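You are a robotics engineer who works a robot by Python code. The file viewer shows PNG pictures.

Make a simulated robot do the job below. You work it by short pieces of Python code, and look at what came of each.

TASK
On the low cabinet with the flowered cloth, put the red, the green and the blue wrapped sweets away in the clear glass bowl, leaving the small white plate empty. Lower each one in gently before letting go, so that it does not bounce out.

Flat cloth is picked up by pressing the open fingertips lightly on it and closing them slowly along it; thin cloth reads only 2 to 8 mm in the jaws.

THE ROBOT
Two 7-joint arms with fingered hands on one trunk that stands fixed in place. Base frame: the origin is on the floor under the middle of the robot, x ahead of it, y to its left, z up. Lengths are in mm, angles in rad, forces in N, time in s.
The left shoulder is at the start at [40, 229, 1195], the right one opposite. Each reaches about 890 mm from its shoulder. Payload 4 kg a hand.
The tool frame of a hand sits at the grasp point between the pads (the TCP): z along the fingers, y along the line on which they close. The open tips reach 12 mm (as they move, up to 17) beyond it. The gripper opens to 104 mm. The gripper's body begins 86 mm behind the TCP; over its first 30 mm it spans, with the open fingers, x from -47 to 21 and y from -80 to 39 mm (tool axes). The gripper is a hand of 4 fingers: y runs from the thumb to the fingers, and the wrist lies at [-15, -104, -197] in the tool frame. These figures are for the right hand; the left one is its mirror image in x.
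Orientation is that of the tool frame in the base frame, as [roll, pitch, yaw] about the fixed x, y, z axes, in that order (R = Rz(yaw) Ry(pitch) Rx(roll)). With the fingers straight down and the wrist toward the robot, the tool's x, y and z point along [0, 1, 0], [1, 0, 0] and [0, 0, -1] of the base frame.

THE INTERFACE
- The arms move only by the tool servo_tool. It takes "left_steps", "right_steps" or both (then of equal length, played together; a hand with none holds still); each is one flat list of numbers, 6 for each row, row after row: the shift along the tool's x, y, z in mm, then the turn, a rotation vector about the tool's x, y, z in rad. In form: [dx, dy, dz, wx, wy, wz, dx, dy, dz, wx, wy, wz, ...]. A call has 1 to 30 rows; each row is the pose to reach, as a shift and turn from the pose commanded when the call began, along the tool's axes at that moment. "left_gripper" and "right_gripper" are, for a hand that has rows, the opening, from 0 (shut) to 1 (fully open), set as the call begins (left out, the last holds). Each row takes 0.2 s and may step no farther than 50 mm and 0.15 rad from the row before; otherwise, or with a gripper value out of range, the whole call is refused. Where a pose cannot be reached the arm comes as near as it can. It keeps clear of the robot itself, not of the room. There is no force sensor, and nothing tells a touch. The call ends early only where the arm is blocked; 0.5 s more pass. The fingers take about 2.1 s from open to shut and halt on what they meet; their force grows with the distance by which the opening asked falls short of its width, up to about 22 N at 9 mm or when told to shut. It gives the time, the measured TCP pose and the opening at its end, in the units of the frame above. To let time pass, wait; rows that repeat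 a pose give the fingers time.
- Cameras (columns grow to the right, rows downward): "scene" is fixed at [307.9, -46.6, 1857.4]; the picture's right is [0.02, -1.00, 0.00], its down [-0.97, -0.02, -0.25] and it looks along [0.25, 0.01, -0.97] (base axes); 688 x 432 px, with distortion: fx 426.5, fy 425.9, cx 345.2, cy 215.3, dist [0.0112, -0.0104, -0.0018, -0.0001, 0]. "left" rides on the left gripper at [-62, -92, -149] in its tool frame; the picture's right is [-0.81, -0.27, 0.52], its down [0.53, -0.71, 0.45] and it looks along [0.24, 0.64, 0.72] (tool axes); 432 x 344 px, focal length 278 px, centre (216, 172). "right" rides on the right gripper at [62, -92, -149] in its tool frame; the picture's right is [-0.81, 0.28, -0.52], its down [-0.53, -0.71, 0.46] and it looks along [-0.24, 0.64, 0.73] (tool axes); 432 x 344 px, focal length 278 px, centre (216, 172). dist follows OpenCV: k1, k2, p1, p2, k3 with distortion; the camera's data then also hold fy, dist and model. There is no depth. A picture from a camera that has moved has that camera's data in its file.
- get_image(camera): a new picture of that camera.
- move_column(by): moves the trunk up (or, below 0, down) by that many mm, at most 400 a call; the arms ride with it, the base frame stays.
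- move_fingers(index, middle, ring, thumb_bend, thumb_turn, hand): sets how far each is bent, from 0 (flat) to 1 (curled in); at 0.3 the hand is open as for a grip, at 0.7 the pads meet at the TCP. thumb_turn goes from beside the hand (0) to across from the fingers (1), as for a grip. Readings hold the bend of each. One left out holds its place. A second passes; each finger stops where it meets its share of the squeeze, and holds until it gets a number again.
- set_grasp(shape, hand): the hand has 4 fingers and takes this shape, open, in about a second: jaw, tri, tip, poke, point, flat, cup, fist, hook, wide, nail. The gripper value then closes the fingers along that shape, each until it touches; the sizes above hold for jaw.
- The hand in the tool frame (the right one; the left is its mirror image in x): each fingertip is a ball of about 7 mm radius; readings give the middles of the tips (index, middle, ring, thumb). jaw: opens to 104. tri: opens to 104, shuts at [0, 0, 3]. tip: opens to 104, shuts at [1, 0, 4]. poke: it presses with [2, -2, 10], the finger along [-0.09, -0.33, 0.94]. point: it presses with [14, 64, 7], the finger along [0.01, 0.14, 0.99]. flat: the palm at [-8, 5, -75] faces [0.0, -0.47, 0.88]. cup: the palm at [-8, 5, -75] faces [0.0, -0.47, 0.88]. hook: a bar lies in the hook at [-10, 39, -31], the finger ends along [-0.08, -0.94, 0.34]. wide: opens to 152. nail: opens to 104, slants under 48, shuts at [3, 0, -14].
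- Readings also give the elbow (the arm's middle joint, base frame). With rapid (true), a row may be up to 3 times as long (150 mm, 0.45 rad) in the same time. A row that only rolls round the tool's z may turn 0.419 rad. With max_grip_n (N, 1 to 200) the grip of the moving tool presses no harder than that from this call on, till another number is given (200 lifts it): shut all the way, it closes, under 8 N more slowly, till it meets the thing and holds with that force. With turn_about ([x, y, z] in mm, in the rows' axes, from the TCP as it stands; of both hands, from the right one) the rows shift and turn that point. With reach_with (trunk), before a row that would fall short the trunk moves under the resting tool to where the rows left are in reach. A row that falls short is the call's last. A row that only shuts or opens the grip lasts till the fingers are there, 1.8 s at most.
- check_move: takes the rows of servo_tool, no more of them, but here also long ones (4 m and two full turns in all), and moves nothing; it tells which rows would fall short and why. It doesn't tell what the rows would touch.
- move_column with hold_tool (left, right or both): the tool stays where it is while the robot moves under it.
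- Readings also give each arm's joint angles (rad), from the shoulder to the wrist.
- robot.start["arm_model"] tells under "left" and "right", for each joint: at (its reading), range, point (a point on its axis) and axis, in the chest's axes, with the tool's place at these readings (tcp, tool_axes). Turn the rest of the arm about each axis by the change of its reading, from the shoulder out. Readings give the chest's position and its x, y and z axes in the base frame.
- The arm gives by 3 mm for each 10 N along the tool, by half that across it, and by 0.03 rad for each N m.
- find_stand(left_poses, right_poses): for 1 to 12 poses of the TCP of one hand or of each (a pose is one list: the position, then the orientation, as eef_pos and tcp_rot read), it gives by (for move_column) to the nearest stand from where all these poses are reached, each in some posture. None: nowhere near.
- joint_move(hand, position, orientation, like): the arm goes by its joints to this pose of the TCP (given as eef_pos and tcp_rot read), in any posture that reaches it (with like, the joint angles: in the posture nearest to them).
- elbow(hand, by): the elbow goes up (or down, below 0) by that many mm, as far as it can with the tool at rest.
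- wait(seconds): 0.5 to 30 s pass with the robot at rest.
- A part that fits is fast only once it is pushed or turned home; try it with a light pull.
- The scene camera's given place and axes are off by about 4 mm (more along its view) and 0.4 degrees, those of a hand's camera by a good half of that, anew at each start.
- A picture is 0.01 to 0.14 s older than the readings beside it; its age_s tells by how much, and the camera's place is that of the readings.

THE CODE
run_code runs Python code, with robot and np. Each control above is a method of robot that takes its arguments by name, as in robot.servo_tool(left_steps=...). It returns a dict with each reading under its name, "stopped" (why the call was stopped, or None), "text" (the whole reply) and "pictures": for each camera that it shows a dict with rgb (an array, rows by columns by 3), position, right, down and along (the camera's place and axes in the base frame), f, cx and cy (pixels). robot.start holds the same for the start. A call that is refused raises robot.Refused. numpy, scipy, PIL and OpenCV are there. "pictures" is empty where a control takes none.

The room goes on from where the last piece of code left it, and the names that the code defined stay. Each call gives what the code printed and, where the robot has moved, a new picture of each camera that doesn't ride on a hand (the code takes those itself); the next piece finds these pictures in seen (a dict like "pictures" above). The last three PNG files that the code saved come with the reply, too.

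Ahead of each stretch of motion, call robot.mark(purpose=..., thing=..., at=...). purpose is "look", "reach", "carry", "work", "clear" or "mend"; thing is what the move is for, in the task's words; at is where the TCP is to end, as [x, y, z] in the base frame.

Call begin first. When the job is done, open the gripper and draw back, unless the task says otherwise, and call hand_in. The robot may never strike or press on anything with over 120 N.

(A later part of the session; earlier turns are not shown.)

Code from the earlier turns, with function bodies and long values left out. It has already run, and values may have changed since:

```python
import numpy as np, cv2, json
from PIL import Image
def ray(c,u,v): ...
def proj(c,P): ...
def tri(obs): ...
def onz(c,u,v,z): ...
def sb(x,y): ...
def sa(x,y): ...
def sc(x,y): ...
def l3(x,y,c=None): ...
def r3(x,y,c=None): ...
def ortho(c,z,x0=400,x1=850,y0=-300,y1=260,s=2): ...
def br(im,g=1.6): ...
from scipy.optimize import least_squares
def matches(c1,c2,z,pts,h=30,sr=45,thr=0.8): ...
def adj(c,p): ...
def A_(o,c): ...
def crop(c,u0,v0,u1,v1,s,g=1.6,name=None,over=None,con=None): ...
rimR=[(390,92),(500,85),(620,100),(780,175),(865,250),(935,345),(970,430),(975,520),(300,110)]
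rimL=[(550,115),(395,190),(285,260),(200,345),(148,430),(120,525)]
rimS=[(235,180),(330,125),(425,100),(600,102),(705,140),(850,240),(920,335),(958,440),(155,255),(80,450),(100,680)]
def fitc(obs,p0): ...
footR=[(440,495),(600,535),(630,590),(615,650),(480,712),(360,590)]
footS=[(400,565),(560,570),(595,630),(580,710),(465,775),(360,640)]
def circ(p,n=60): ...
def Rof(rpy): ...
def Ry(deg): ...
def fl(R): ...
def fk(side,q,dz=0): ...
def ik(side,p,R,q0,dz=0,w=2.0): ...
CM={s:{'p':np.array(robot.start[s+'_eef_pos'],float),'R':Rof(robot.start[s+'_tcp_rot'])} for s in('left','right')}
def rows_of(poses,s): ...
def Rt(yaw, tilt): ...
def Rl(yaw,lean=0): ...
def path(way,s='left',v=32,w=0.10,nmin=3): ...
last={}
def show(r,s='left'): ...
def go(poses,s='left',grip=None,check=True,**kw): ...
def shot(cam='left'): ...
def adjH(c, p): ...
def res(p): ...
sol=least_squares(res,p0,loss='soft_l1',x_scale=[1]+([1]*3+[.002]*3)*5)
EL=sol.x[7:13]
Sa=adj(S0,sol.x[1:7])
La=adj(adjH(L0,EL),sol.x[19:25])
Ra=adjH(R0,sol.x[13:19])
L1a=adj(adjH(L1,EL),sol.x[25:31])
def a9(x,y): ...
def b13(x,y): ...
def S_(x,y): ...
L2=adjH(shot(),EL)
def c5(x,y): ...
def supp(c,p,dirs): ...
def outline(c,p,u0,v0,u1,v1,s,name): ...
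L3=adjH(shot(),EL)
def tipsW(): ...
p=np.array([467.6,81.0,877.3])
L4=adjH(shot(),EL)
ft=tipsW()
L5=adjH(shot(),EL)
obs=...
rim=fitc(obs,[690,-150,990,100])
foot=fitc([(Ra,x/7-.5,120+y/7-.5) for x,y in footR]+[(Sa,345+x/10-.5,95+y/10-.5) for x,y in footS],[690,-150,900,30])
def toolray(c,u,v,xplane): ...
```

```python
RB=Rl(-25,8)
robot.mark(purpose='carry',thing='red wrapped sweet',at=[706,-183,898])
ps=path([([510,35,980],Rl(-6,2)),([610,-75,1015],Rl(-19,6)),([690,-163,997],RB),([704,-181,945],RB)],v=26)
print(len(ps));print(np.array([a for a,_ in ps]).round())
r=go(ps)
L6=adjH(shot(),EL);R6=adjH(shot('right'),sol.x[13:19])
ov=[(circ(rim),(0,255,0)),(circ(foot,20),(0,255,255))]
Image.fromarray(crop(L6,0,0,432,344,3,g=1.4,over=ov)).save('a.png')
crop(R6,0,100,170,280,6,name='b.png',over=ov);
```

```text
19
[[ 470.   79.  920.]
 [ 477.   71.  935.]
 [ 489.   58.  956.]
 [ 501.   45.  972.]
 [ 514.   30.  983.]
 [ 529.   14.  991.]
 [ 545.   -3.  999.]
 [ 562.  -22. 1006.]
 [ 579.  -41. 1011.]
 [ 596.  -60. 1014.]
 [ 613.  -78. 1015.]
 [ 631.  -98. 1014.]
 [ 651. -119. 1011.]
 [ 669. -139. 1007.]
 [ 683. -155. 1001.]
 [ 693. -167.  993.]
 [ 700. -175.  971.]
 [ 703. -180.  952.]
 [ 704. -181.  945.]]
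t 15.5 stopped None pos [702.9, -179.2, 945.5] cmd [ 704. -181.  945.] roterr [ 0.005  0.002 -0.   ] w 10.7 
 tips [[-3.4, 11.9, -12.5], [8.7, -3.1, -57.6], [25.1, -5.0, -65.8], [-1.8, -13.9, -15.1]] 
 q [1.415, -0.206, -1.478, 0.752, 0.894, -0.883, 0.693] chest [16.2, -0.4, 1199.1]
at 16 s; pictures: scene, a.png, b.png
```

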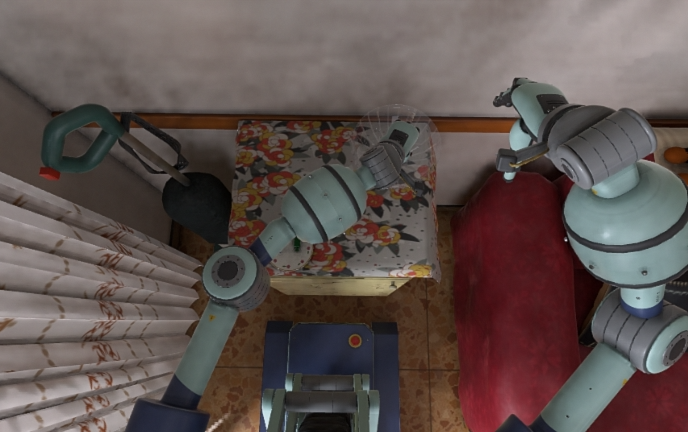

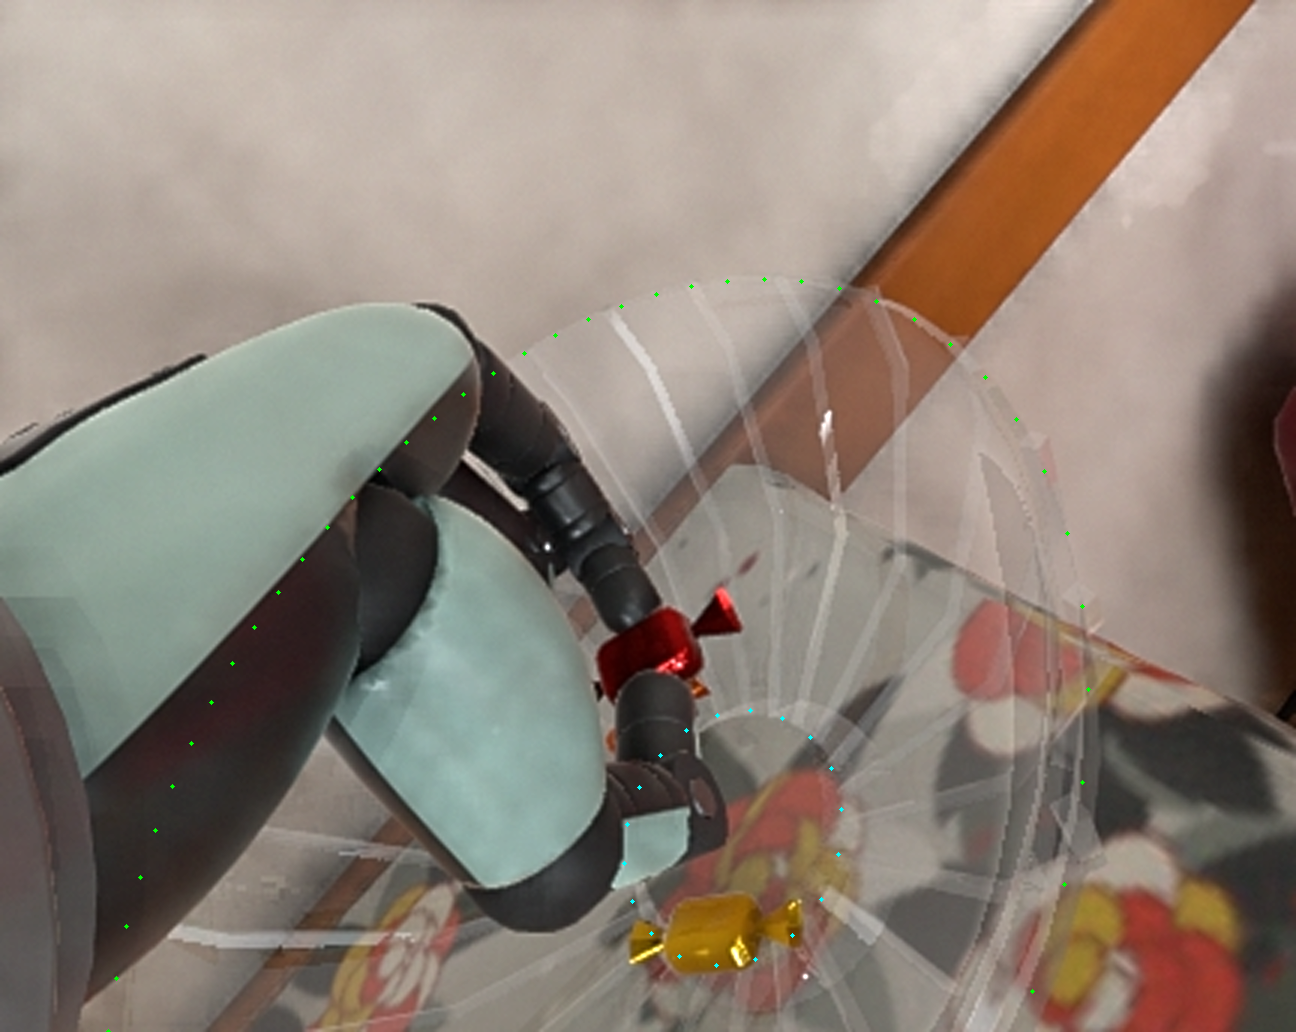

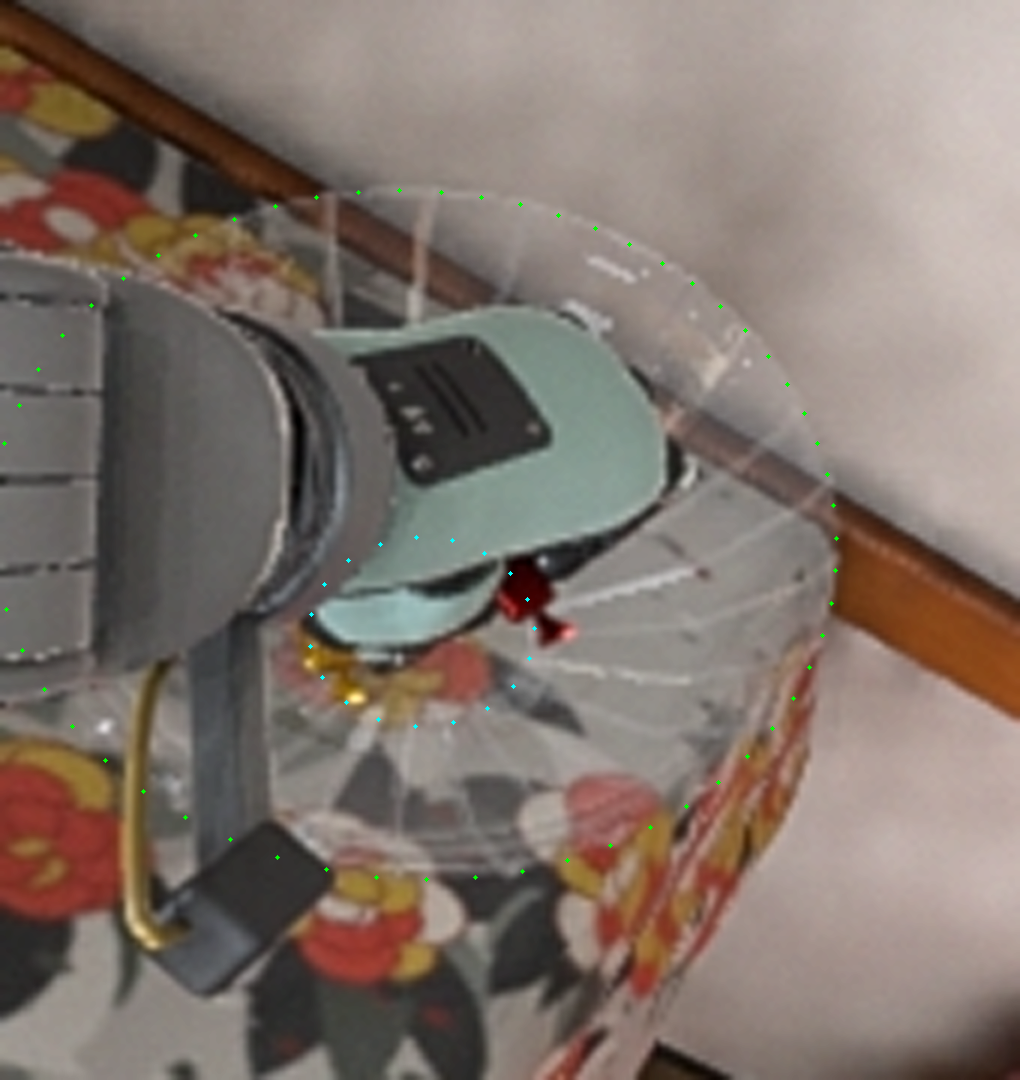

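```python
print('yellow',tri([l3(714,934,L6),r3(165,618,Ra),A_(sc(402,718),Sa)]))
print('yellow end R',tri([l3(793,922,L6),(Ra,410/7-.5,120+672/7-.5)]),'L',tri([l3(640,945,L6),(Ra,352/7-.5,120+542/7-.5)]))
print('red',tri([l3(650,657,L6),(R6,523/6-.5,100+588/6-.5)]))
C=np.array([702.3,-159.5,0])
for mer in ([(878,292),(900,360),(897,565),(820,715)],[(785,280),(812,340),(836,535),(788,705)],[(695,287),(735,350),(778,515),(760,700)],[(612,312),(655,375),(722,520),(735,700)]):
    P=onz(*l3(*mer[0],L6),981.4);e=(P-C)[:2];e/=np.linalg.norm(e);n=np.array([-e[1],e[0],0]);out=[]
    for q in mer:
        o,d=ray(*l3(*q,L6));X=o+d*((C-o)@n)/(d@n);out.append((round((X-C)[:2]@e),round(X[2])))
    print(np.degrees(np.arctan2(e[1],e[0])).round(),out)
crop(L6,200,180,340,344,6,name='a.png',g=1.5,con=(60,1.5));
```

```text
yellow (array([ 684.9, -141.2,  897. ]), [1.1, 1.7, 0.7])
yellow end R (array([ 676.7, -154.7,  886.4]), [1.2, 1.2]) L (array([ 694.9, -126. ,  900. ]), [1.7, 1.7])
red (array([ 702. , -181.5,  953.7]), [0.4, 0.4])
-97.0 [(102, 981), (100, 965), (75, 920), (38, 899)]
-83.0 [(100, 981), (98, 966), (74, 922), (35, 900)]
-68.0 [(100, 981), (99, 962), (76, 922), (33, 899)]
-53.0 [(100, 981), (97, 961), (78, 919), (33, 898)]
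at 16 s; pictures: a.png
```

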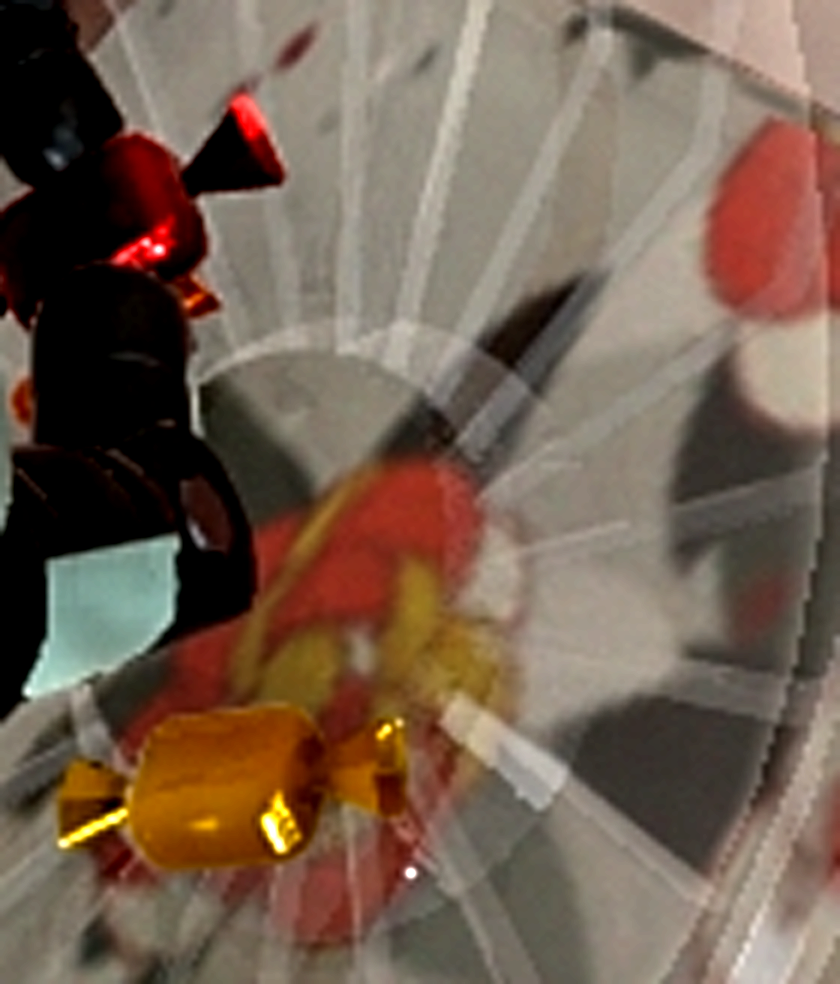

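```python
pr=np.array([704.1,-185.4,899.0])
robot.mark(purpose='carry',thing='red wrapped sweet',at=pr.tolist())
r=go(path([(pr,RB)],v=9))
L7=adjH(shot(),EL);R7=adjH(shot('right'),sol.x[13:19])
crop(L7,150,150,340,344,5,name='a.png',g=1.6,over=[(circ(foot,20),(0,255,255))])
crop(R7,20,150,130,260,9,name='b.png');
```

```text
t 17.5 stopped None pos [704.9, -184.3, 899.4] cmd [ 704.1 -185.4  899. ] roterr [0.006 0.003 0.003] w 10.7 
 tips [[-3.4, 11.9, -12.5], [8.7, -3.1, -57.6], [25.1, -5.0, -65.8], [-1.8, -13.9, -15.1]] 
 q [1.34, -0.272, -1.485, 0.604, 0.867, -0.787, 0.649] chest [16.0, -0.3, 1199.1]
at 17 s; pictures: scene, a.png, b.png
```

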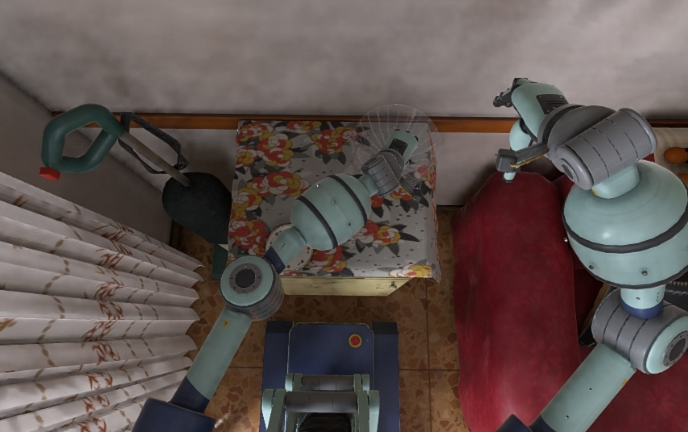

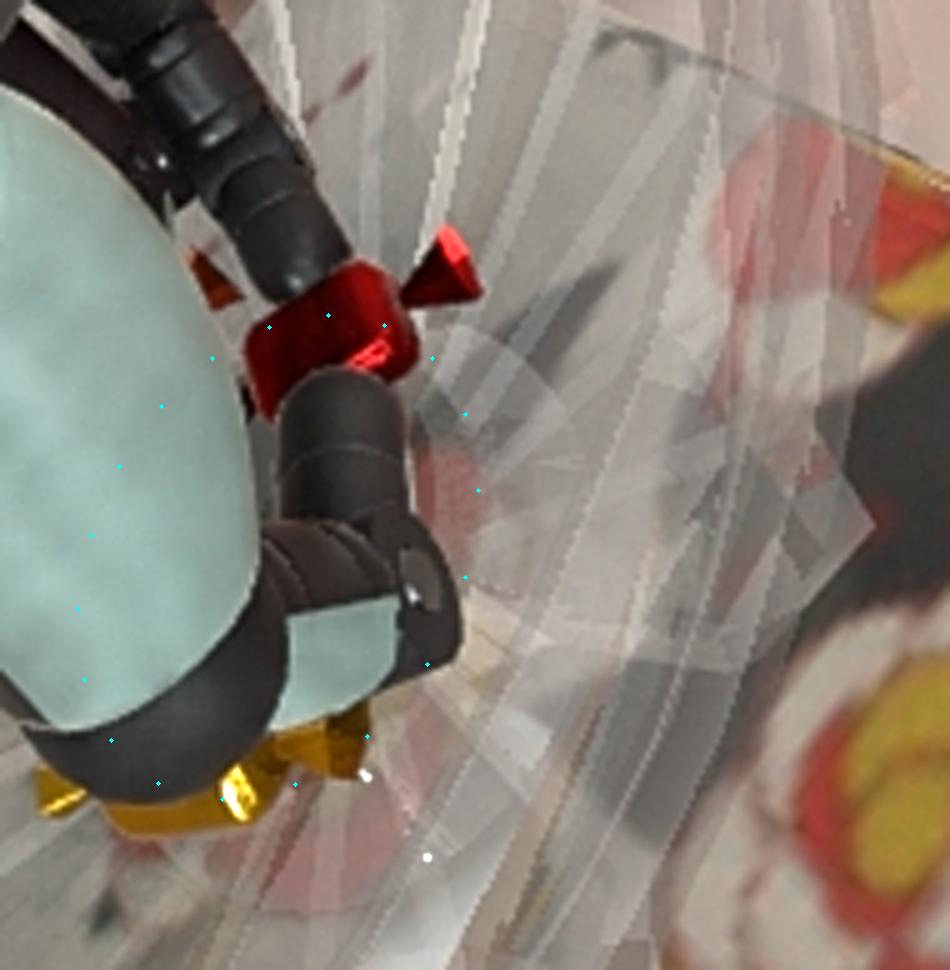

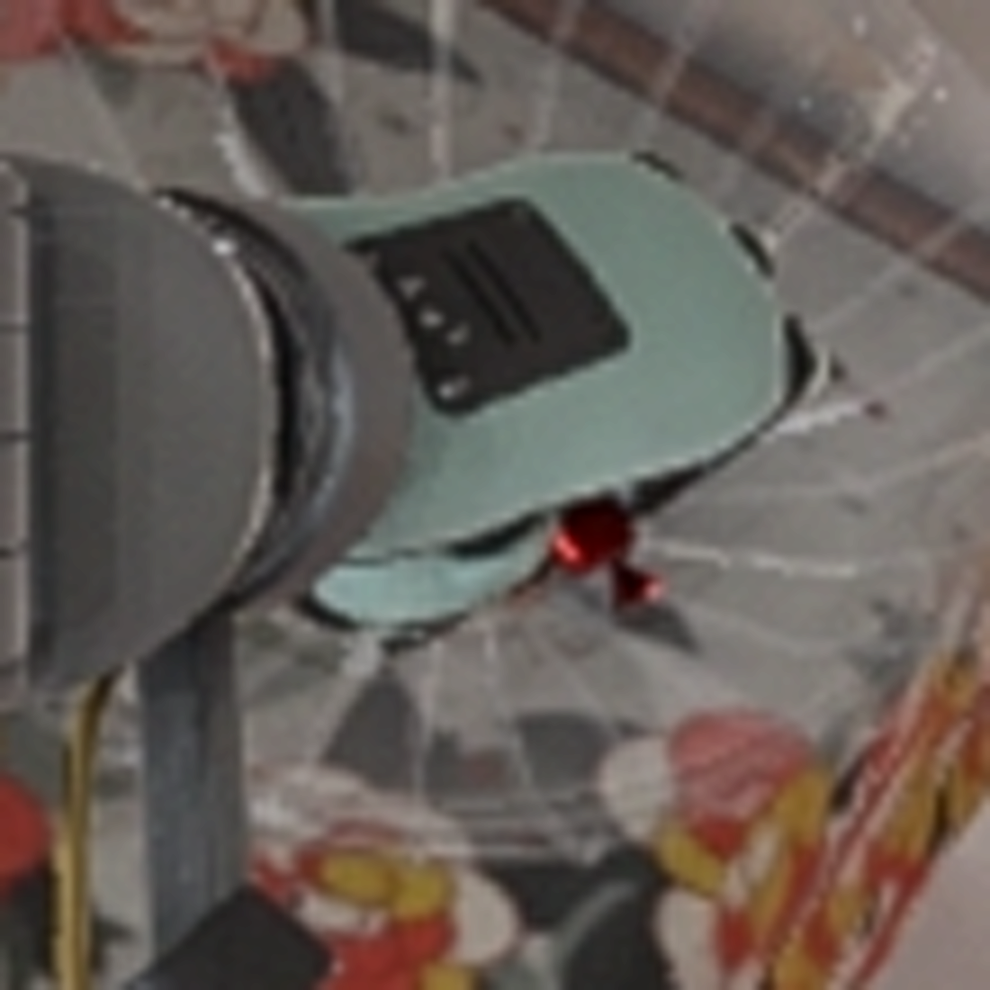

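```python
def q6(x,y): return (L6,200+x/6-.5,180+y/6-.5)
def q7(x,y): return (L7,150+x/5-.5,150+y/5-.5)
for n,a,b in(('yL',(62,845),(42,813)),('yR',(405,815),(363,778)),('yglint',(280,825),(237,795)),('otip',(219,305),(244,298)),('white dot',(410,873),(427,857)),('cloth dot',(297,47),(354,77)),('leaf tip',(607,270),(622,262))):
    print(n,tri([q6(*a),q7(*b)]))
print(proj(L7,[[684.9,-141.2,897],[681.6,-140.9,906],[683,-141,901]])*5-150*5+2.5)
```

```text
yL (array([ 687.4, -126.3,  910.2]), [1.1, 1.1])
yR (array([ 660.7, -156.7,  907.5]), [1.1, 1.1])
yglint (array([ 667.5, -147.1,  912.5]), [1.4, 1.4])
otip (array([ 727.8, -181.5,  900.8]), [1.2, 1.2])
white dot (array([ 681. , -141.9,  853.7]), [1.6, 1.6])
cloth dot (array([ 770.6, -220.9,  877.1]), [1.3, 1.3])
leaf tip (array([ 704.8, -220.3,  870.2]), [0.9, 0.9])
[[215.1663 742.2057]
 [177.5571 744.5975]
 [200.2537 746.4404]]
at 17 s; pictures: none, as the robot has not moved
```

```python
robot.mark(purpose='clear',thing='red wrapped sweet',at=[702,-181,950])
r=go([(pr+[0,0,-1],RB)]*4,grip=28/104)
L8=adjH(shot(),EL)
crop(L8,150,150,340,344,5,name='a.png',g=1.6,over=[(circ(foot,20),(0,255,255))]);
```

```text
t 18.7 stopped None pos [704.9, -184.2, 899.4] cmd [ 704.1 -185.4  898. ] roterr [ 0.008  0.004 -0.   ] w 27.6 
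 tips [[-2.5, 21.5, -14.0], [9.1, -3.6, -50.9], [25.0, -6.1, -58.4], [-1.9, -21.3, -15.5]] 
 q [1.34, -0.272, -1.484, 0.604, 0.869, -0.787, 0.648] chest [16.2, -0.5, 1199.1]
at 19 s; pictures: scene, a.png
```

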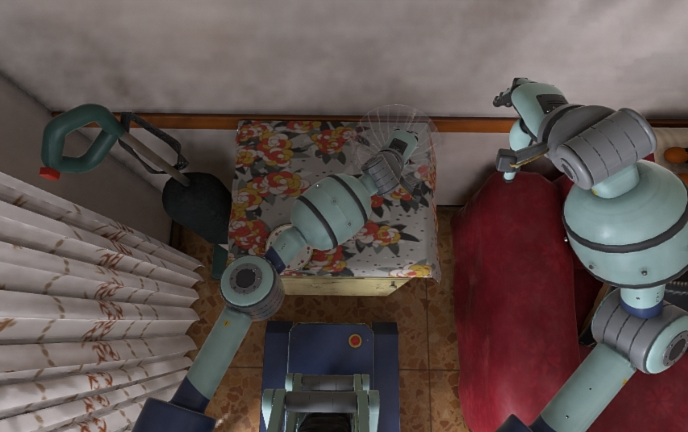

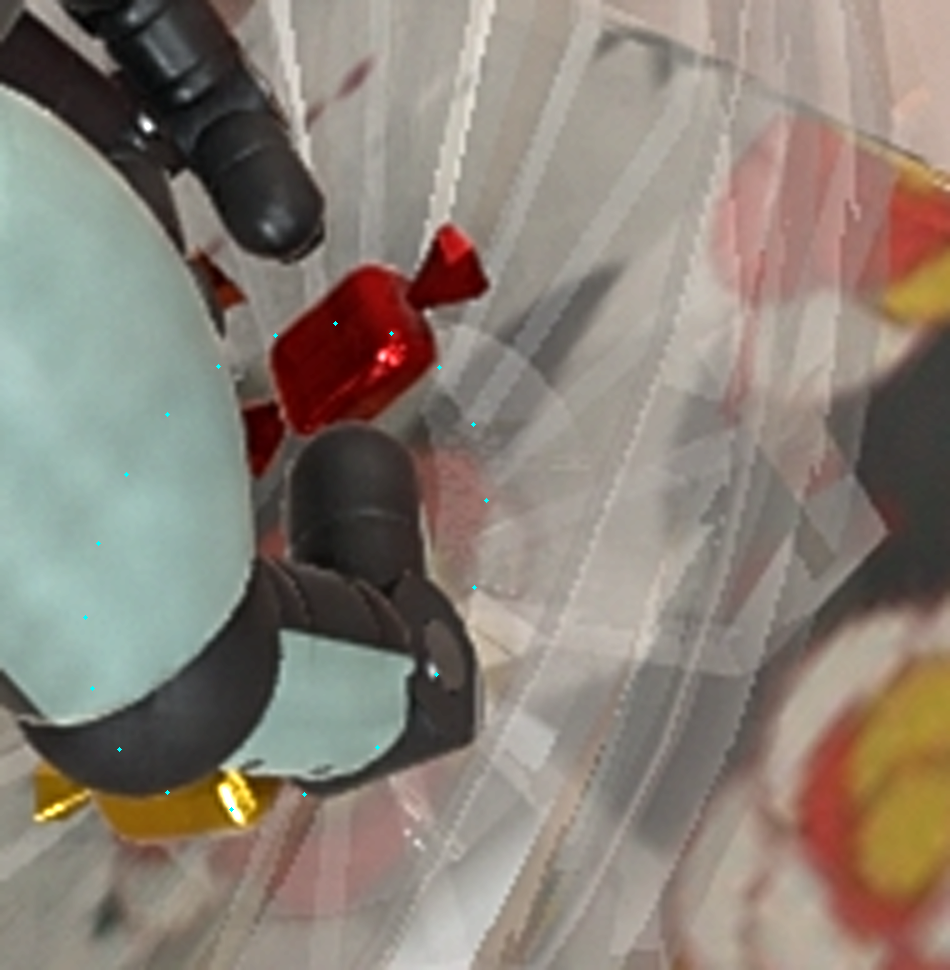

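```python
print('vacuum handle',tri([l3(288,900,La),(Sa,49,173)]))
RBl=Rl(-90.5,-2)
ps=path([([703,-182,945],RB),([690,-163,997],RB),([605,-60,1012],Rl(-42,5)),([515,75,975],Rl(-80,0)),([496,102.5,918],RBl)],v=30,w=0.115)
print(len(ps))
k=6
t=robot.check_move(left_steps=rows_of(ps,'left'))['text'];print(t)
robot.mark(purpose='reach',thing='blue wrapped sweet',at=[495,103,880])
r=go(ps)
L9=adjH(shot(),EL);S9=adj(shot('scene'),[-1.3555,-4.815,2.2936,-0.0011,-0.0084,-0.0047]);R9=adjH(shot('right'),sol.x[13:19])
PP=[[500.5,60.8,888,0.02,20.5,14.5,10,3],[492.6,103.9,888,0,20.5,14.5,10,3]]
outline(L9,PP,160,130,320,300,6,'a.png')
Image.fromarray(br(ortho(R9,905,620,790,-250,-70,6))).save('b.png')
```

```text
vacuum handle (array([ 579.3,  506.6, 1103.9]), [0.6, 0.6])
18
every row is in reach
left fingertips at the last pose, as now bent (base frame): [[492.0, 83.0, 932.0], [503.0, 106.0, 968.0], [519.0, 109.0, 976.0], [493.0, 126.0, 935.0]]
t 22.9 stopped None pos [493.9, 103.2, 918.3] cmd [496.  102.5 918. ] roterr [-0.003  0.004  0.005] w 29.0 
 tips [[-2.5, 21.5, -14.0], [8.7, -4.1, -46.4], [25.3, -7.0, -56.2], [-1.7, -22.2, -15.3]] 
 q [1.283, 0.777, -1.4, 1.787, 1.726, -1.073, -0.677] chest [17.1, 1.3, 1199.1]
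at 23 s; pictures: scene, a.png, b.png
```

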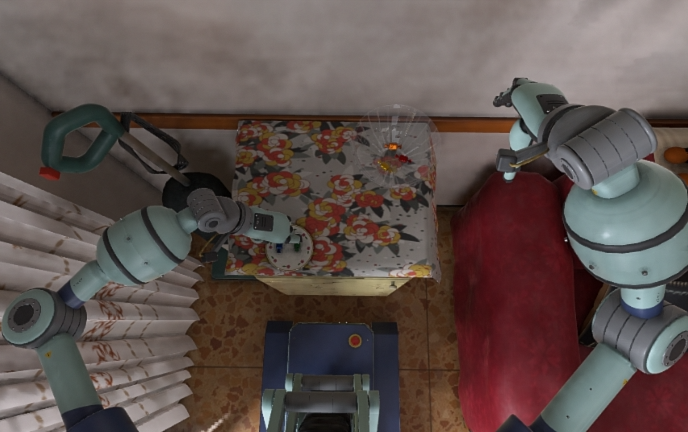

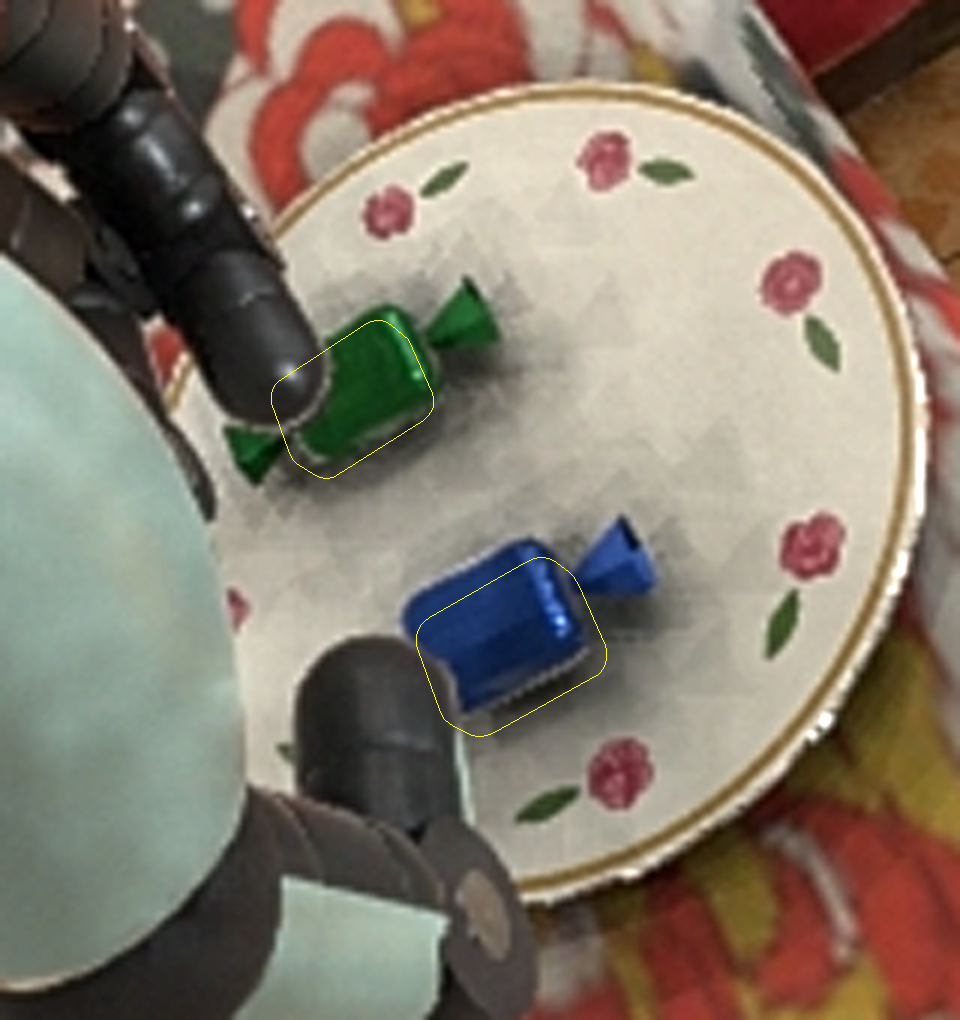

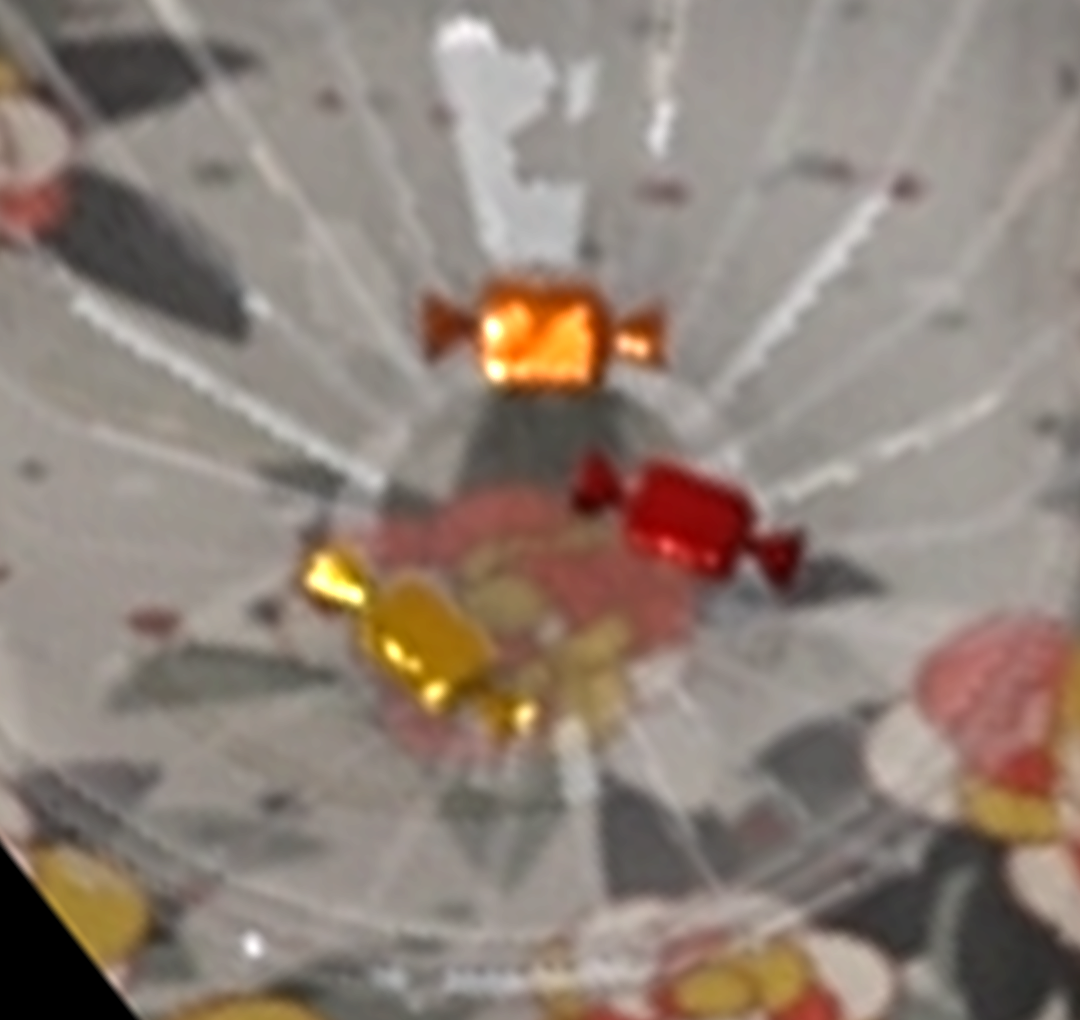

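```python
def q9(x,y): return (L9,160+x/6-.5,130+y/6-.5)
bl=onz(*q9(497,628),888.3);gr=onz(*q9(364,385),888.3);print(bl,gr)
print('blue ends',onz(*q9(640,555),888.3),'green ends',onz(*q9(484,308),888.3),onz(*q9(240,455),888.3))
for n,a in(('d3',(388,213)),('d4',(605,160)),('d5',(791,283)),('d6',(812,545)),('d7',(620,773))): print(n,onz(*q9(*a),884.3))
err=np.array(last['left_eef_pos'])-CM['left']['p']
pb=bl-RBl@np.array([-2.5,-0.3,-8.3])-err*[.8,.8,0];pb[2]=877.5;print(pb)
robot.mark(purpose='reach',thing='blue wrapped sweet',at=pb.round(1).tolist())
r=go(path([(pb+[0,0,22],RBl),(pb,RBl)],v=8))
L10=adjH(shot(),EL)
ft=tipsW();print(ft)
crop(L10,140,140,300,300,6,name='a.png',g=2,over=[(ft,(0,255,255))]);
```

```text
[493.1554 101.0585 888.3   ] [497.9563  60.0364 888.3   ]
blue ends [473.3662 101.9906 888.3   ] green ends [478.1073  59.7926 888.3   ] [518.9285  58.904  888.3   ]
d3 [486.2865  33.1999 884.3   ]
d4 [454.8621  46.6325 884.3   ]
d5 [442.2908  78.4792 884.3   ]
d6 [455.6574 109.4476 884.3   ]
d7 [487.2065 122.1514 884.3   ]
[497.3352 100.4665 877.5   ]
t 25.0 stopped None pos [496.6, 101.3, 886.5] cmd [497.3 100.5 877.5] roterr [-0.017 -0.005  0.005] w 28.1 
 tips [[-3.6, 19.2, -14.7], [8.7, -4.1, -46.4], [25.3, -7.0, -56.2], [-1.7, -22.2, -15.3]] 
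 q [1.218, 0.763, -1.408, 1.752, 1.691, -1.019, -0.723] chest [14.0, -0.1, 1199.5]
[[492.8505  81.8592 900.8418]
 [505.0806 104.5492 933.0079]
 [521.642  107.2101 942.9402]
 [494.9093 123.2343 902.1795]]
at 25 s; pictures: scene, a.png
```

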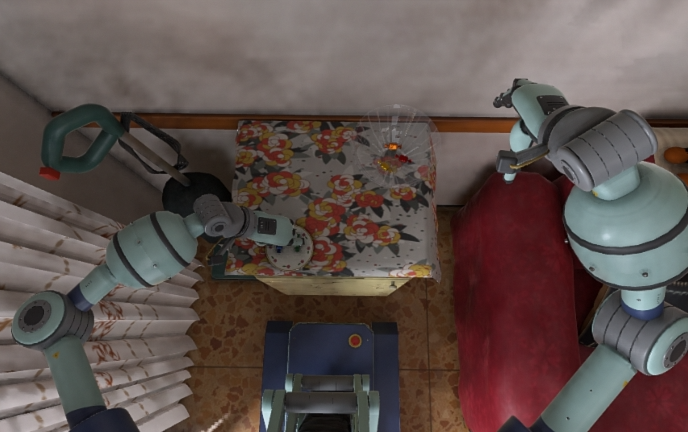

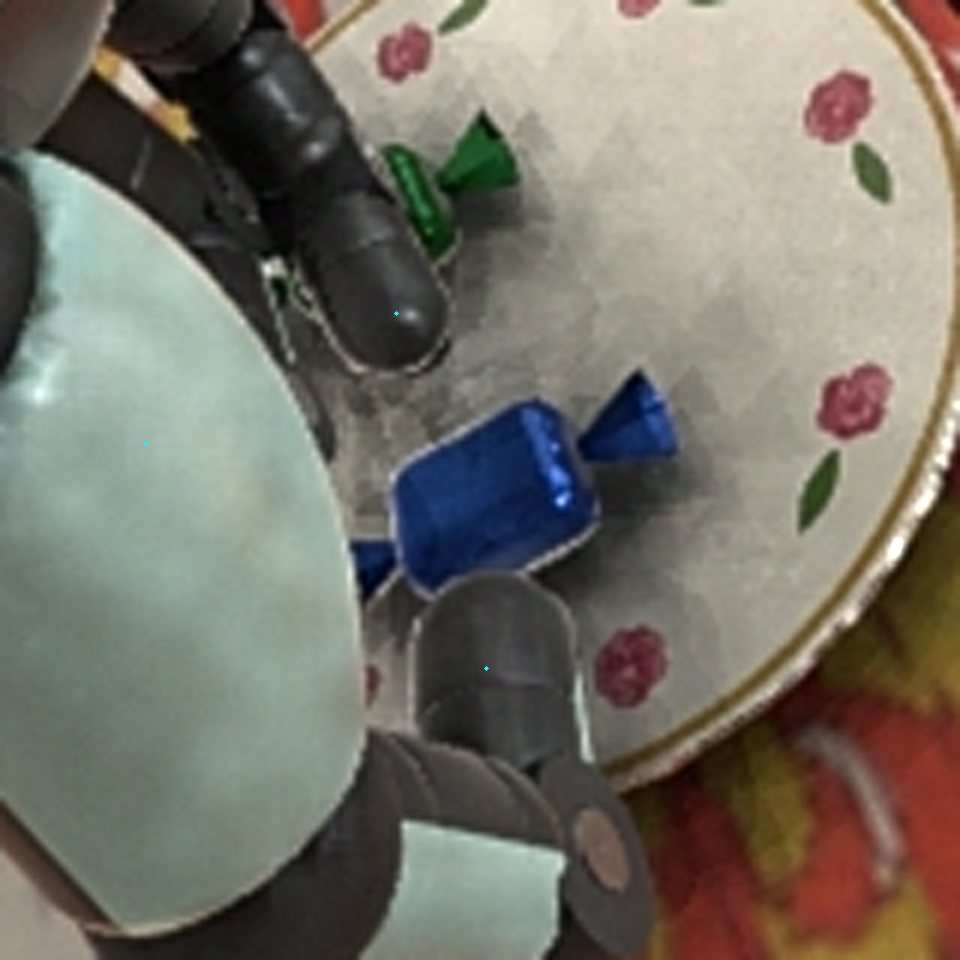

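```python
def q10(x,y): return (L10,140+x/6-.5,140+y/6-.5)
for n,a,b in(('d3',(388,213),(404,52)),('d5',(791,283),(839,106)),('d6',(812,545),(853,402)),('d7',(620,773),(631,665))): print(n,onz(*q9(*a),884.3).round(1),onz(*q10(*b),884.3).round(1))
print('blue',bl,onz(*q10(495,497),888.3),'green cone',onz(*q9(470,280),888.3),onz(*q10(484,112),888.3))
Image.fromarray(np.hstack([br(ortho(c,886,410,560,0,170,4)) for c in(L9,L10)])).save('a.png')
Image.fromarray(crop(L10,0,0,432,344,3,g=1.8)).save('b.png')
S10=adj(shot('scene'),[-1.3555,-4.815,2.2936,-0.0011,-0.0084,-0.0047])
crop(S10,235,200,325,285,12,name='c.png',g=1.8);
```

```text
d3 [486.3  33.2 884.3] [487.   32.5 884.3]
d5 [442.3  78.5 884.3] [442.9  77.8 884.3]
d6 [455.7 109.4 884.3] [456.6 109.2 884.3]
d7 [487.2 122.2 884.3] [488.  121.8 884.3]
blue [493.1554 101.0585 888.3   ] [494.1083 100.0254 888.3   ] green cone [478.2605  54.5881 888.3   ] [478.8708  53.1512 888.3   ]
at 25 s; pictures: a.png, b.png, c.png
```

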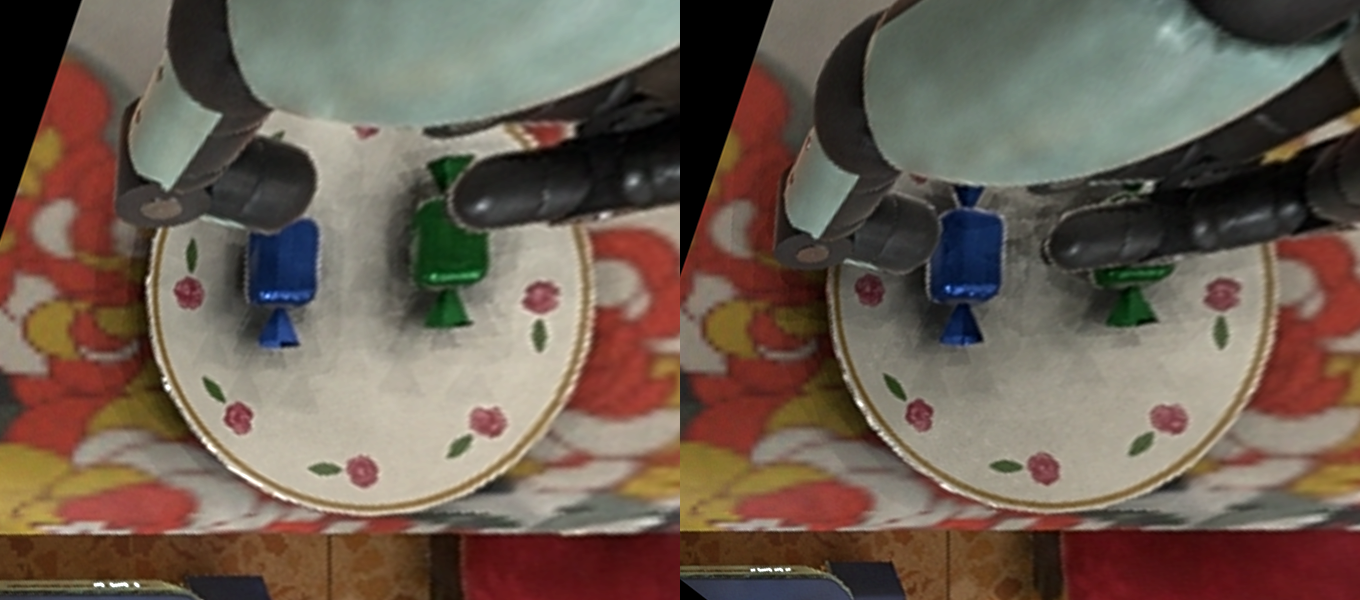

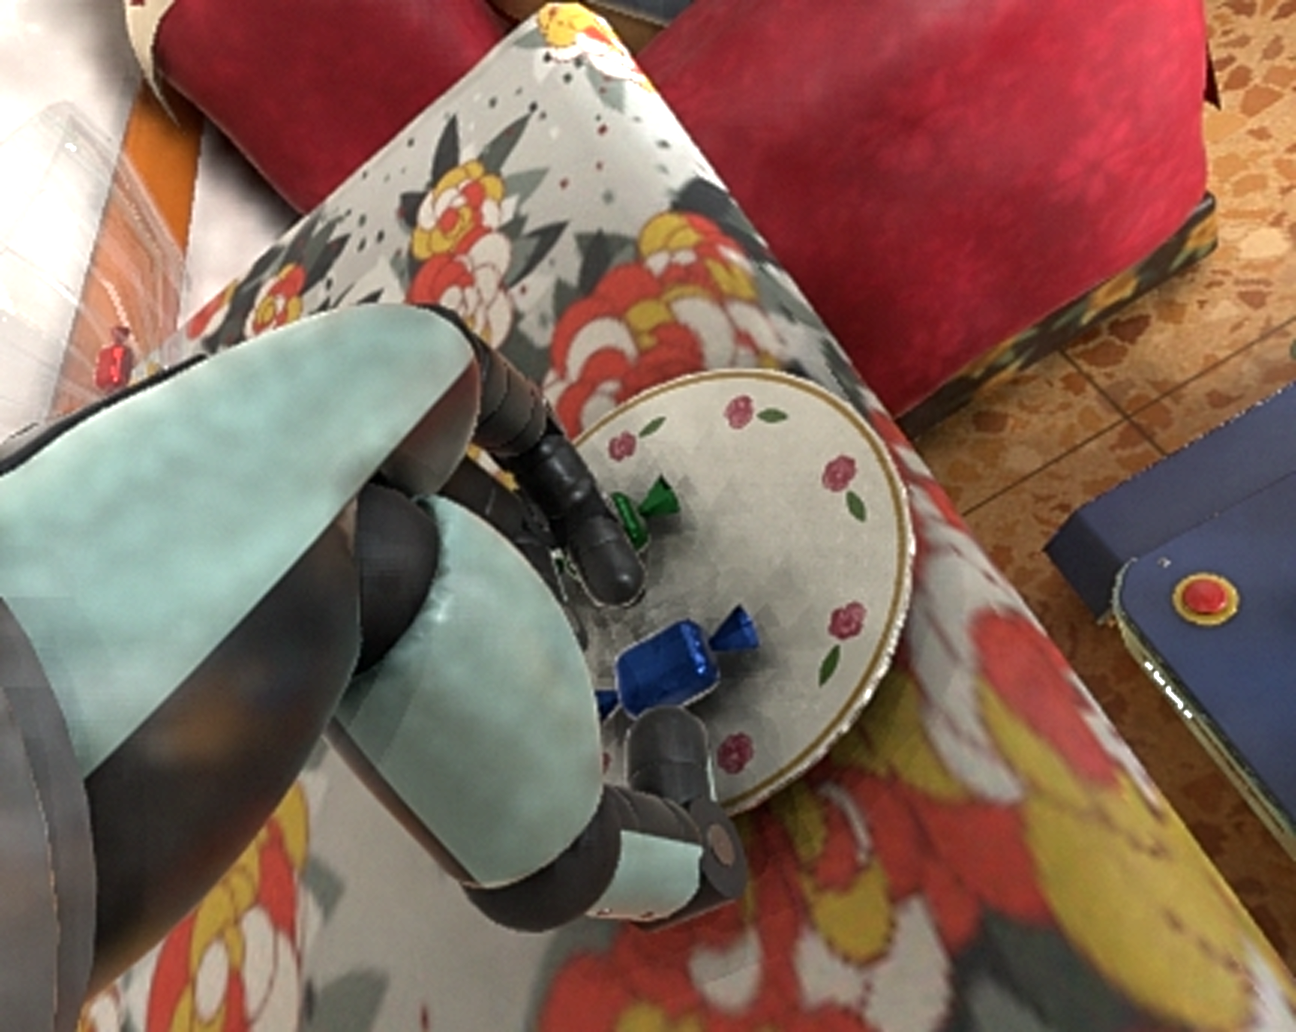

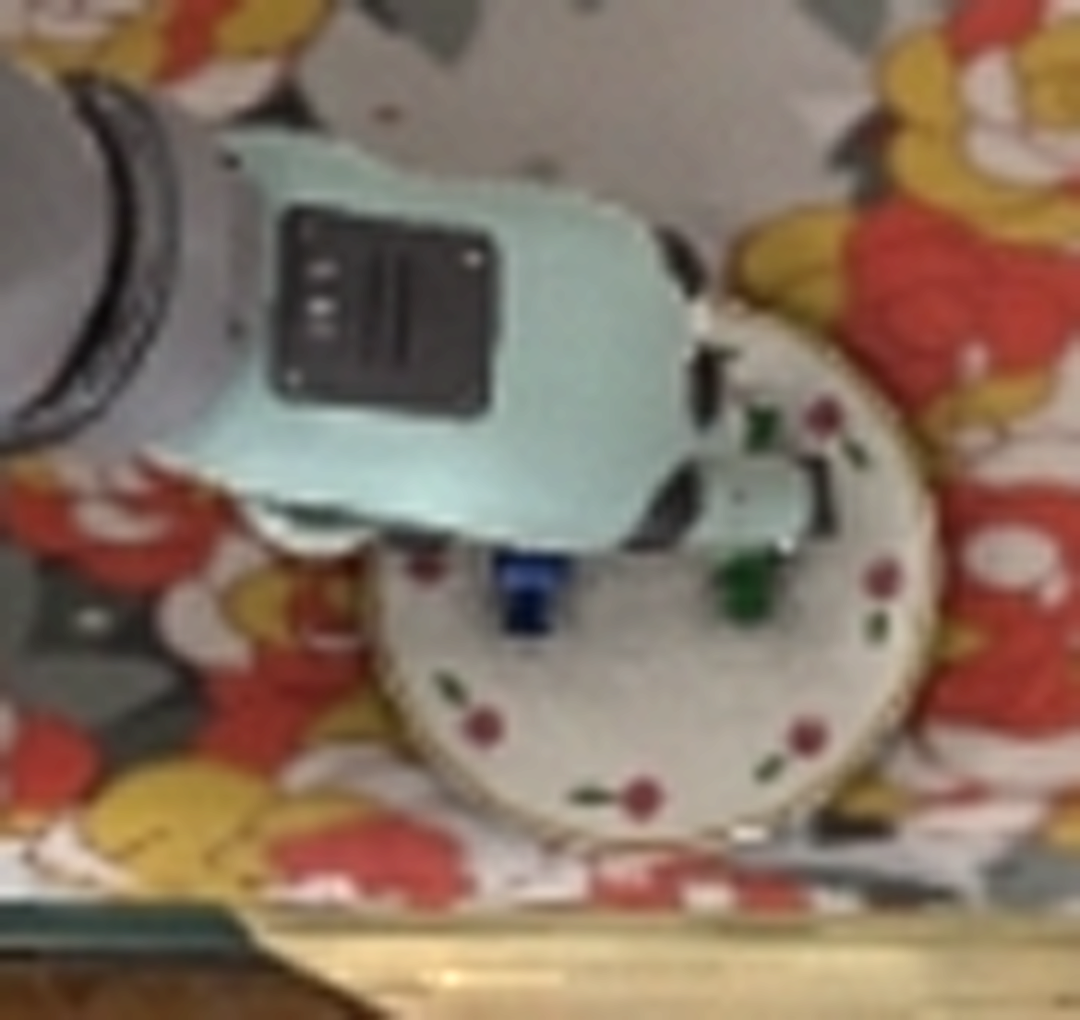

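```python
R=Rof(last['left_tcp_rot']);P=np.array(last['left_eef_pos'])
for xp in(-2,-3.6,-5):
  print(xp,[toolray(*q10(*a),xp)[1:] for a in((388,308),(340,245),(300,170),(235,70))])
for xp in(9,12): print('middle',xp,[toolray(*q10(*a),xp)[1:] for a in((290,420),(240,310),(160,150))])
print('thumb',[toolray(*q10(*a),xp) for a,xp in(((495,655),-2),((603,850),-11))])
for n,G in(('green near top edge',[498,66.5,893]),('green mid',[498,59.5,893]),('plate under index',[493,81,883]),('blue centre',[493.8,100.5,888.3])):
    print(n,(R.T@(np.array(G)-P)).round(1),((proj(L10,G)-140+.5)*6).round())
a=crop(L9,170,150,260,260,9,g=2.6);b=crop(L10,170,150,260,260,9,g=2.6)
Image.fromarray(np.hstack([a,b])).save('a.png')
```

```text
-2 [array([ 22.1, -12.6]), array([ 27.2, -19.8]), array([ 35.7, -24.2]), array([ 45.5, -32.9])]
-3.6 [array([ 19. , -16.3]), array([ 24. , -23.3]), array([ 32.3, -27.5]), array([ 41.8, -36. ])]
-5 [array([ 16.4, -19.5]), array([ 21.2, -26.3]), array([ 29.4, -30.4]), array([ 38.6, -38.7])]
middle 9 [array([ 10.3, -20.1]), array([ 22.7, -24.8]), array([ 40.9, -33.6])]
middle 12 [array([ 14.5, -14.7]), array([ 27.5, -19.6]), array([ 46.5, -28.8])]
thumb [array([ -2. , -20.4, -13.1]), array([-11. , -45.1, -25.1])]
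green near top edge [ 1.6 34.7 -7.1] [[364. 261.]]
green mid [ 1.6 41.7 -7.2] [[350. 217.]]
plate under index [-3.5 20.4  3.1] [[478. 368.]]
blue centre [-2.8  0.8 -1.8] [[499. 499.]]
at 25 s; pictures: a.png
```

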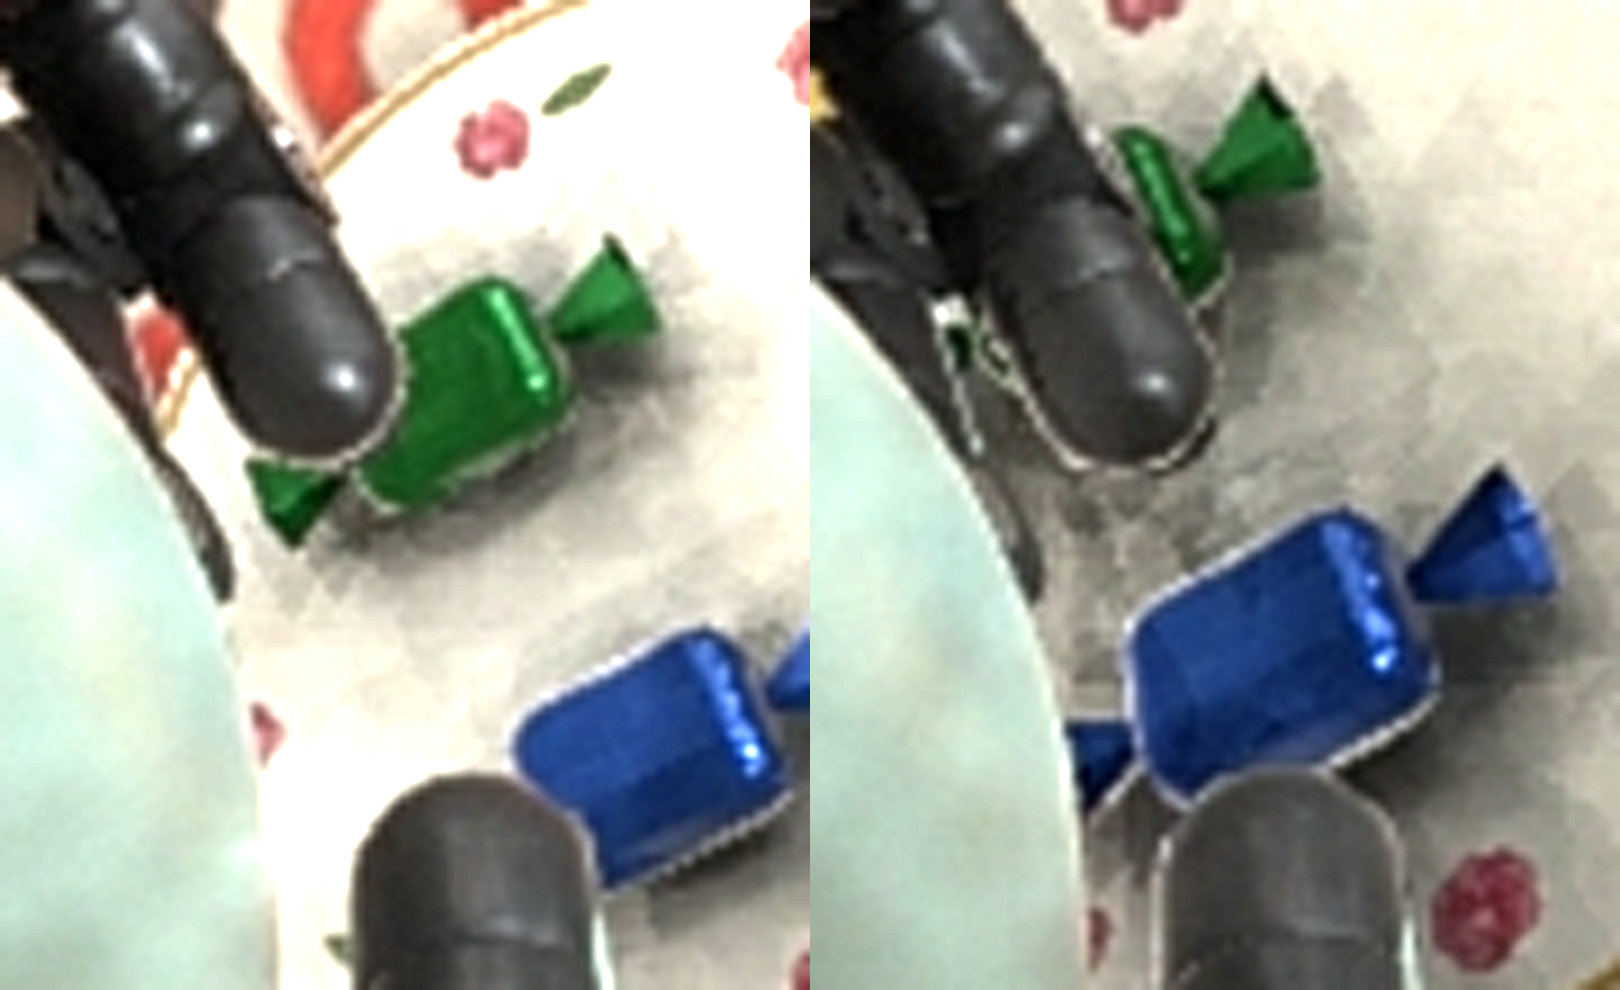

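```python
def dots(c,z=884.3,cen=(486.5,79.5)):
    o=ortho(c,z,cen[0]-60,cen[0]+60,cen[1]-60,cen[1]+60,6).astype(float)
    m=(o[...,0]>o[...,1]*1.35)&(o[...,2]>o[...,1]*1.0)&(o[...,2]<o[...,0]*.95)&(o[...,1]>o[...,0]*.25)
    n,lab,st,ce=cv2.connectedComponentsWithStats(cv2.morphologyEx(m.astype(np.uint8),cv2.MORPH_CLOSE,np.ones((7,7))))
    out=[]
    for i in range(1,n):
        X=np.array([cen[0]+60-ce[i][1]/6,cen[1]+60-ce[i][0]/6])
        if 1200<st[i,4]<2600 and 40<np.linalg.norm(X-cen)<49: out.append(X)
    return np.array(out)
for n,c in(('L1',L1a),('L2',L2),('L3',L3),('L4',L4),('L5',L5),('L9',L9),('L10',L10)):
    D=dots(c)
    if len(D)<2: print(n,D);continue
    k=np.round(np.arctan2(D[:,1]-79.5,D[:,0]-486.5)/(np.pi/4))*np.pi/4
    f=lambda p:(D-p[:2]-p[2]*np.c_[np.cos(k+p[3]),np.sin(k+p[3])]).ravel()
    s=least_squares(f,[486,80,44,0]);print(n,len(D),s.x,np.abs(s.fun).max().round(2),'cam h',(c['position'][2]-884.3).round(1))
```

```text
L1 []
L2 [[517.0485  48.9372]]
L3 2 [488.8058  85.6007  48.2372  -0.0202] 0.0 cam h 142.3
L4 [[518.6441  49.2766]]
L5 [[516.1095  49.0629]]
L9 [[487.275  122.2072]]
L10 [[488.2331 121.7919]]
at 25 s; pictures: none, as the robot has not moved
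```

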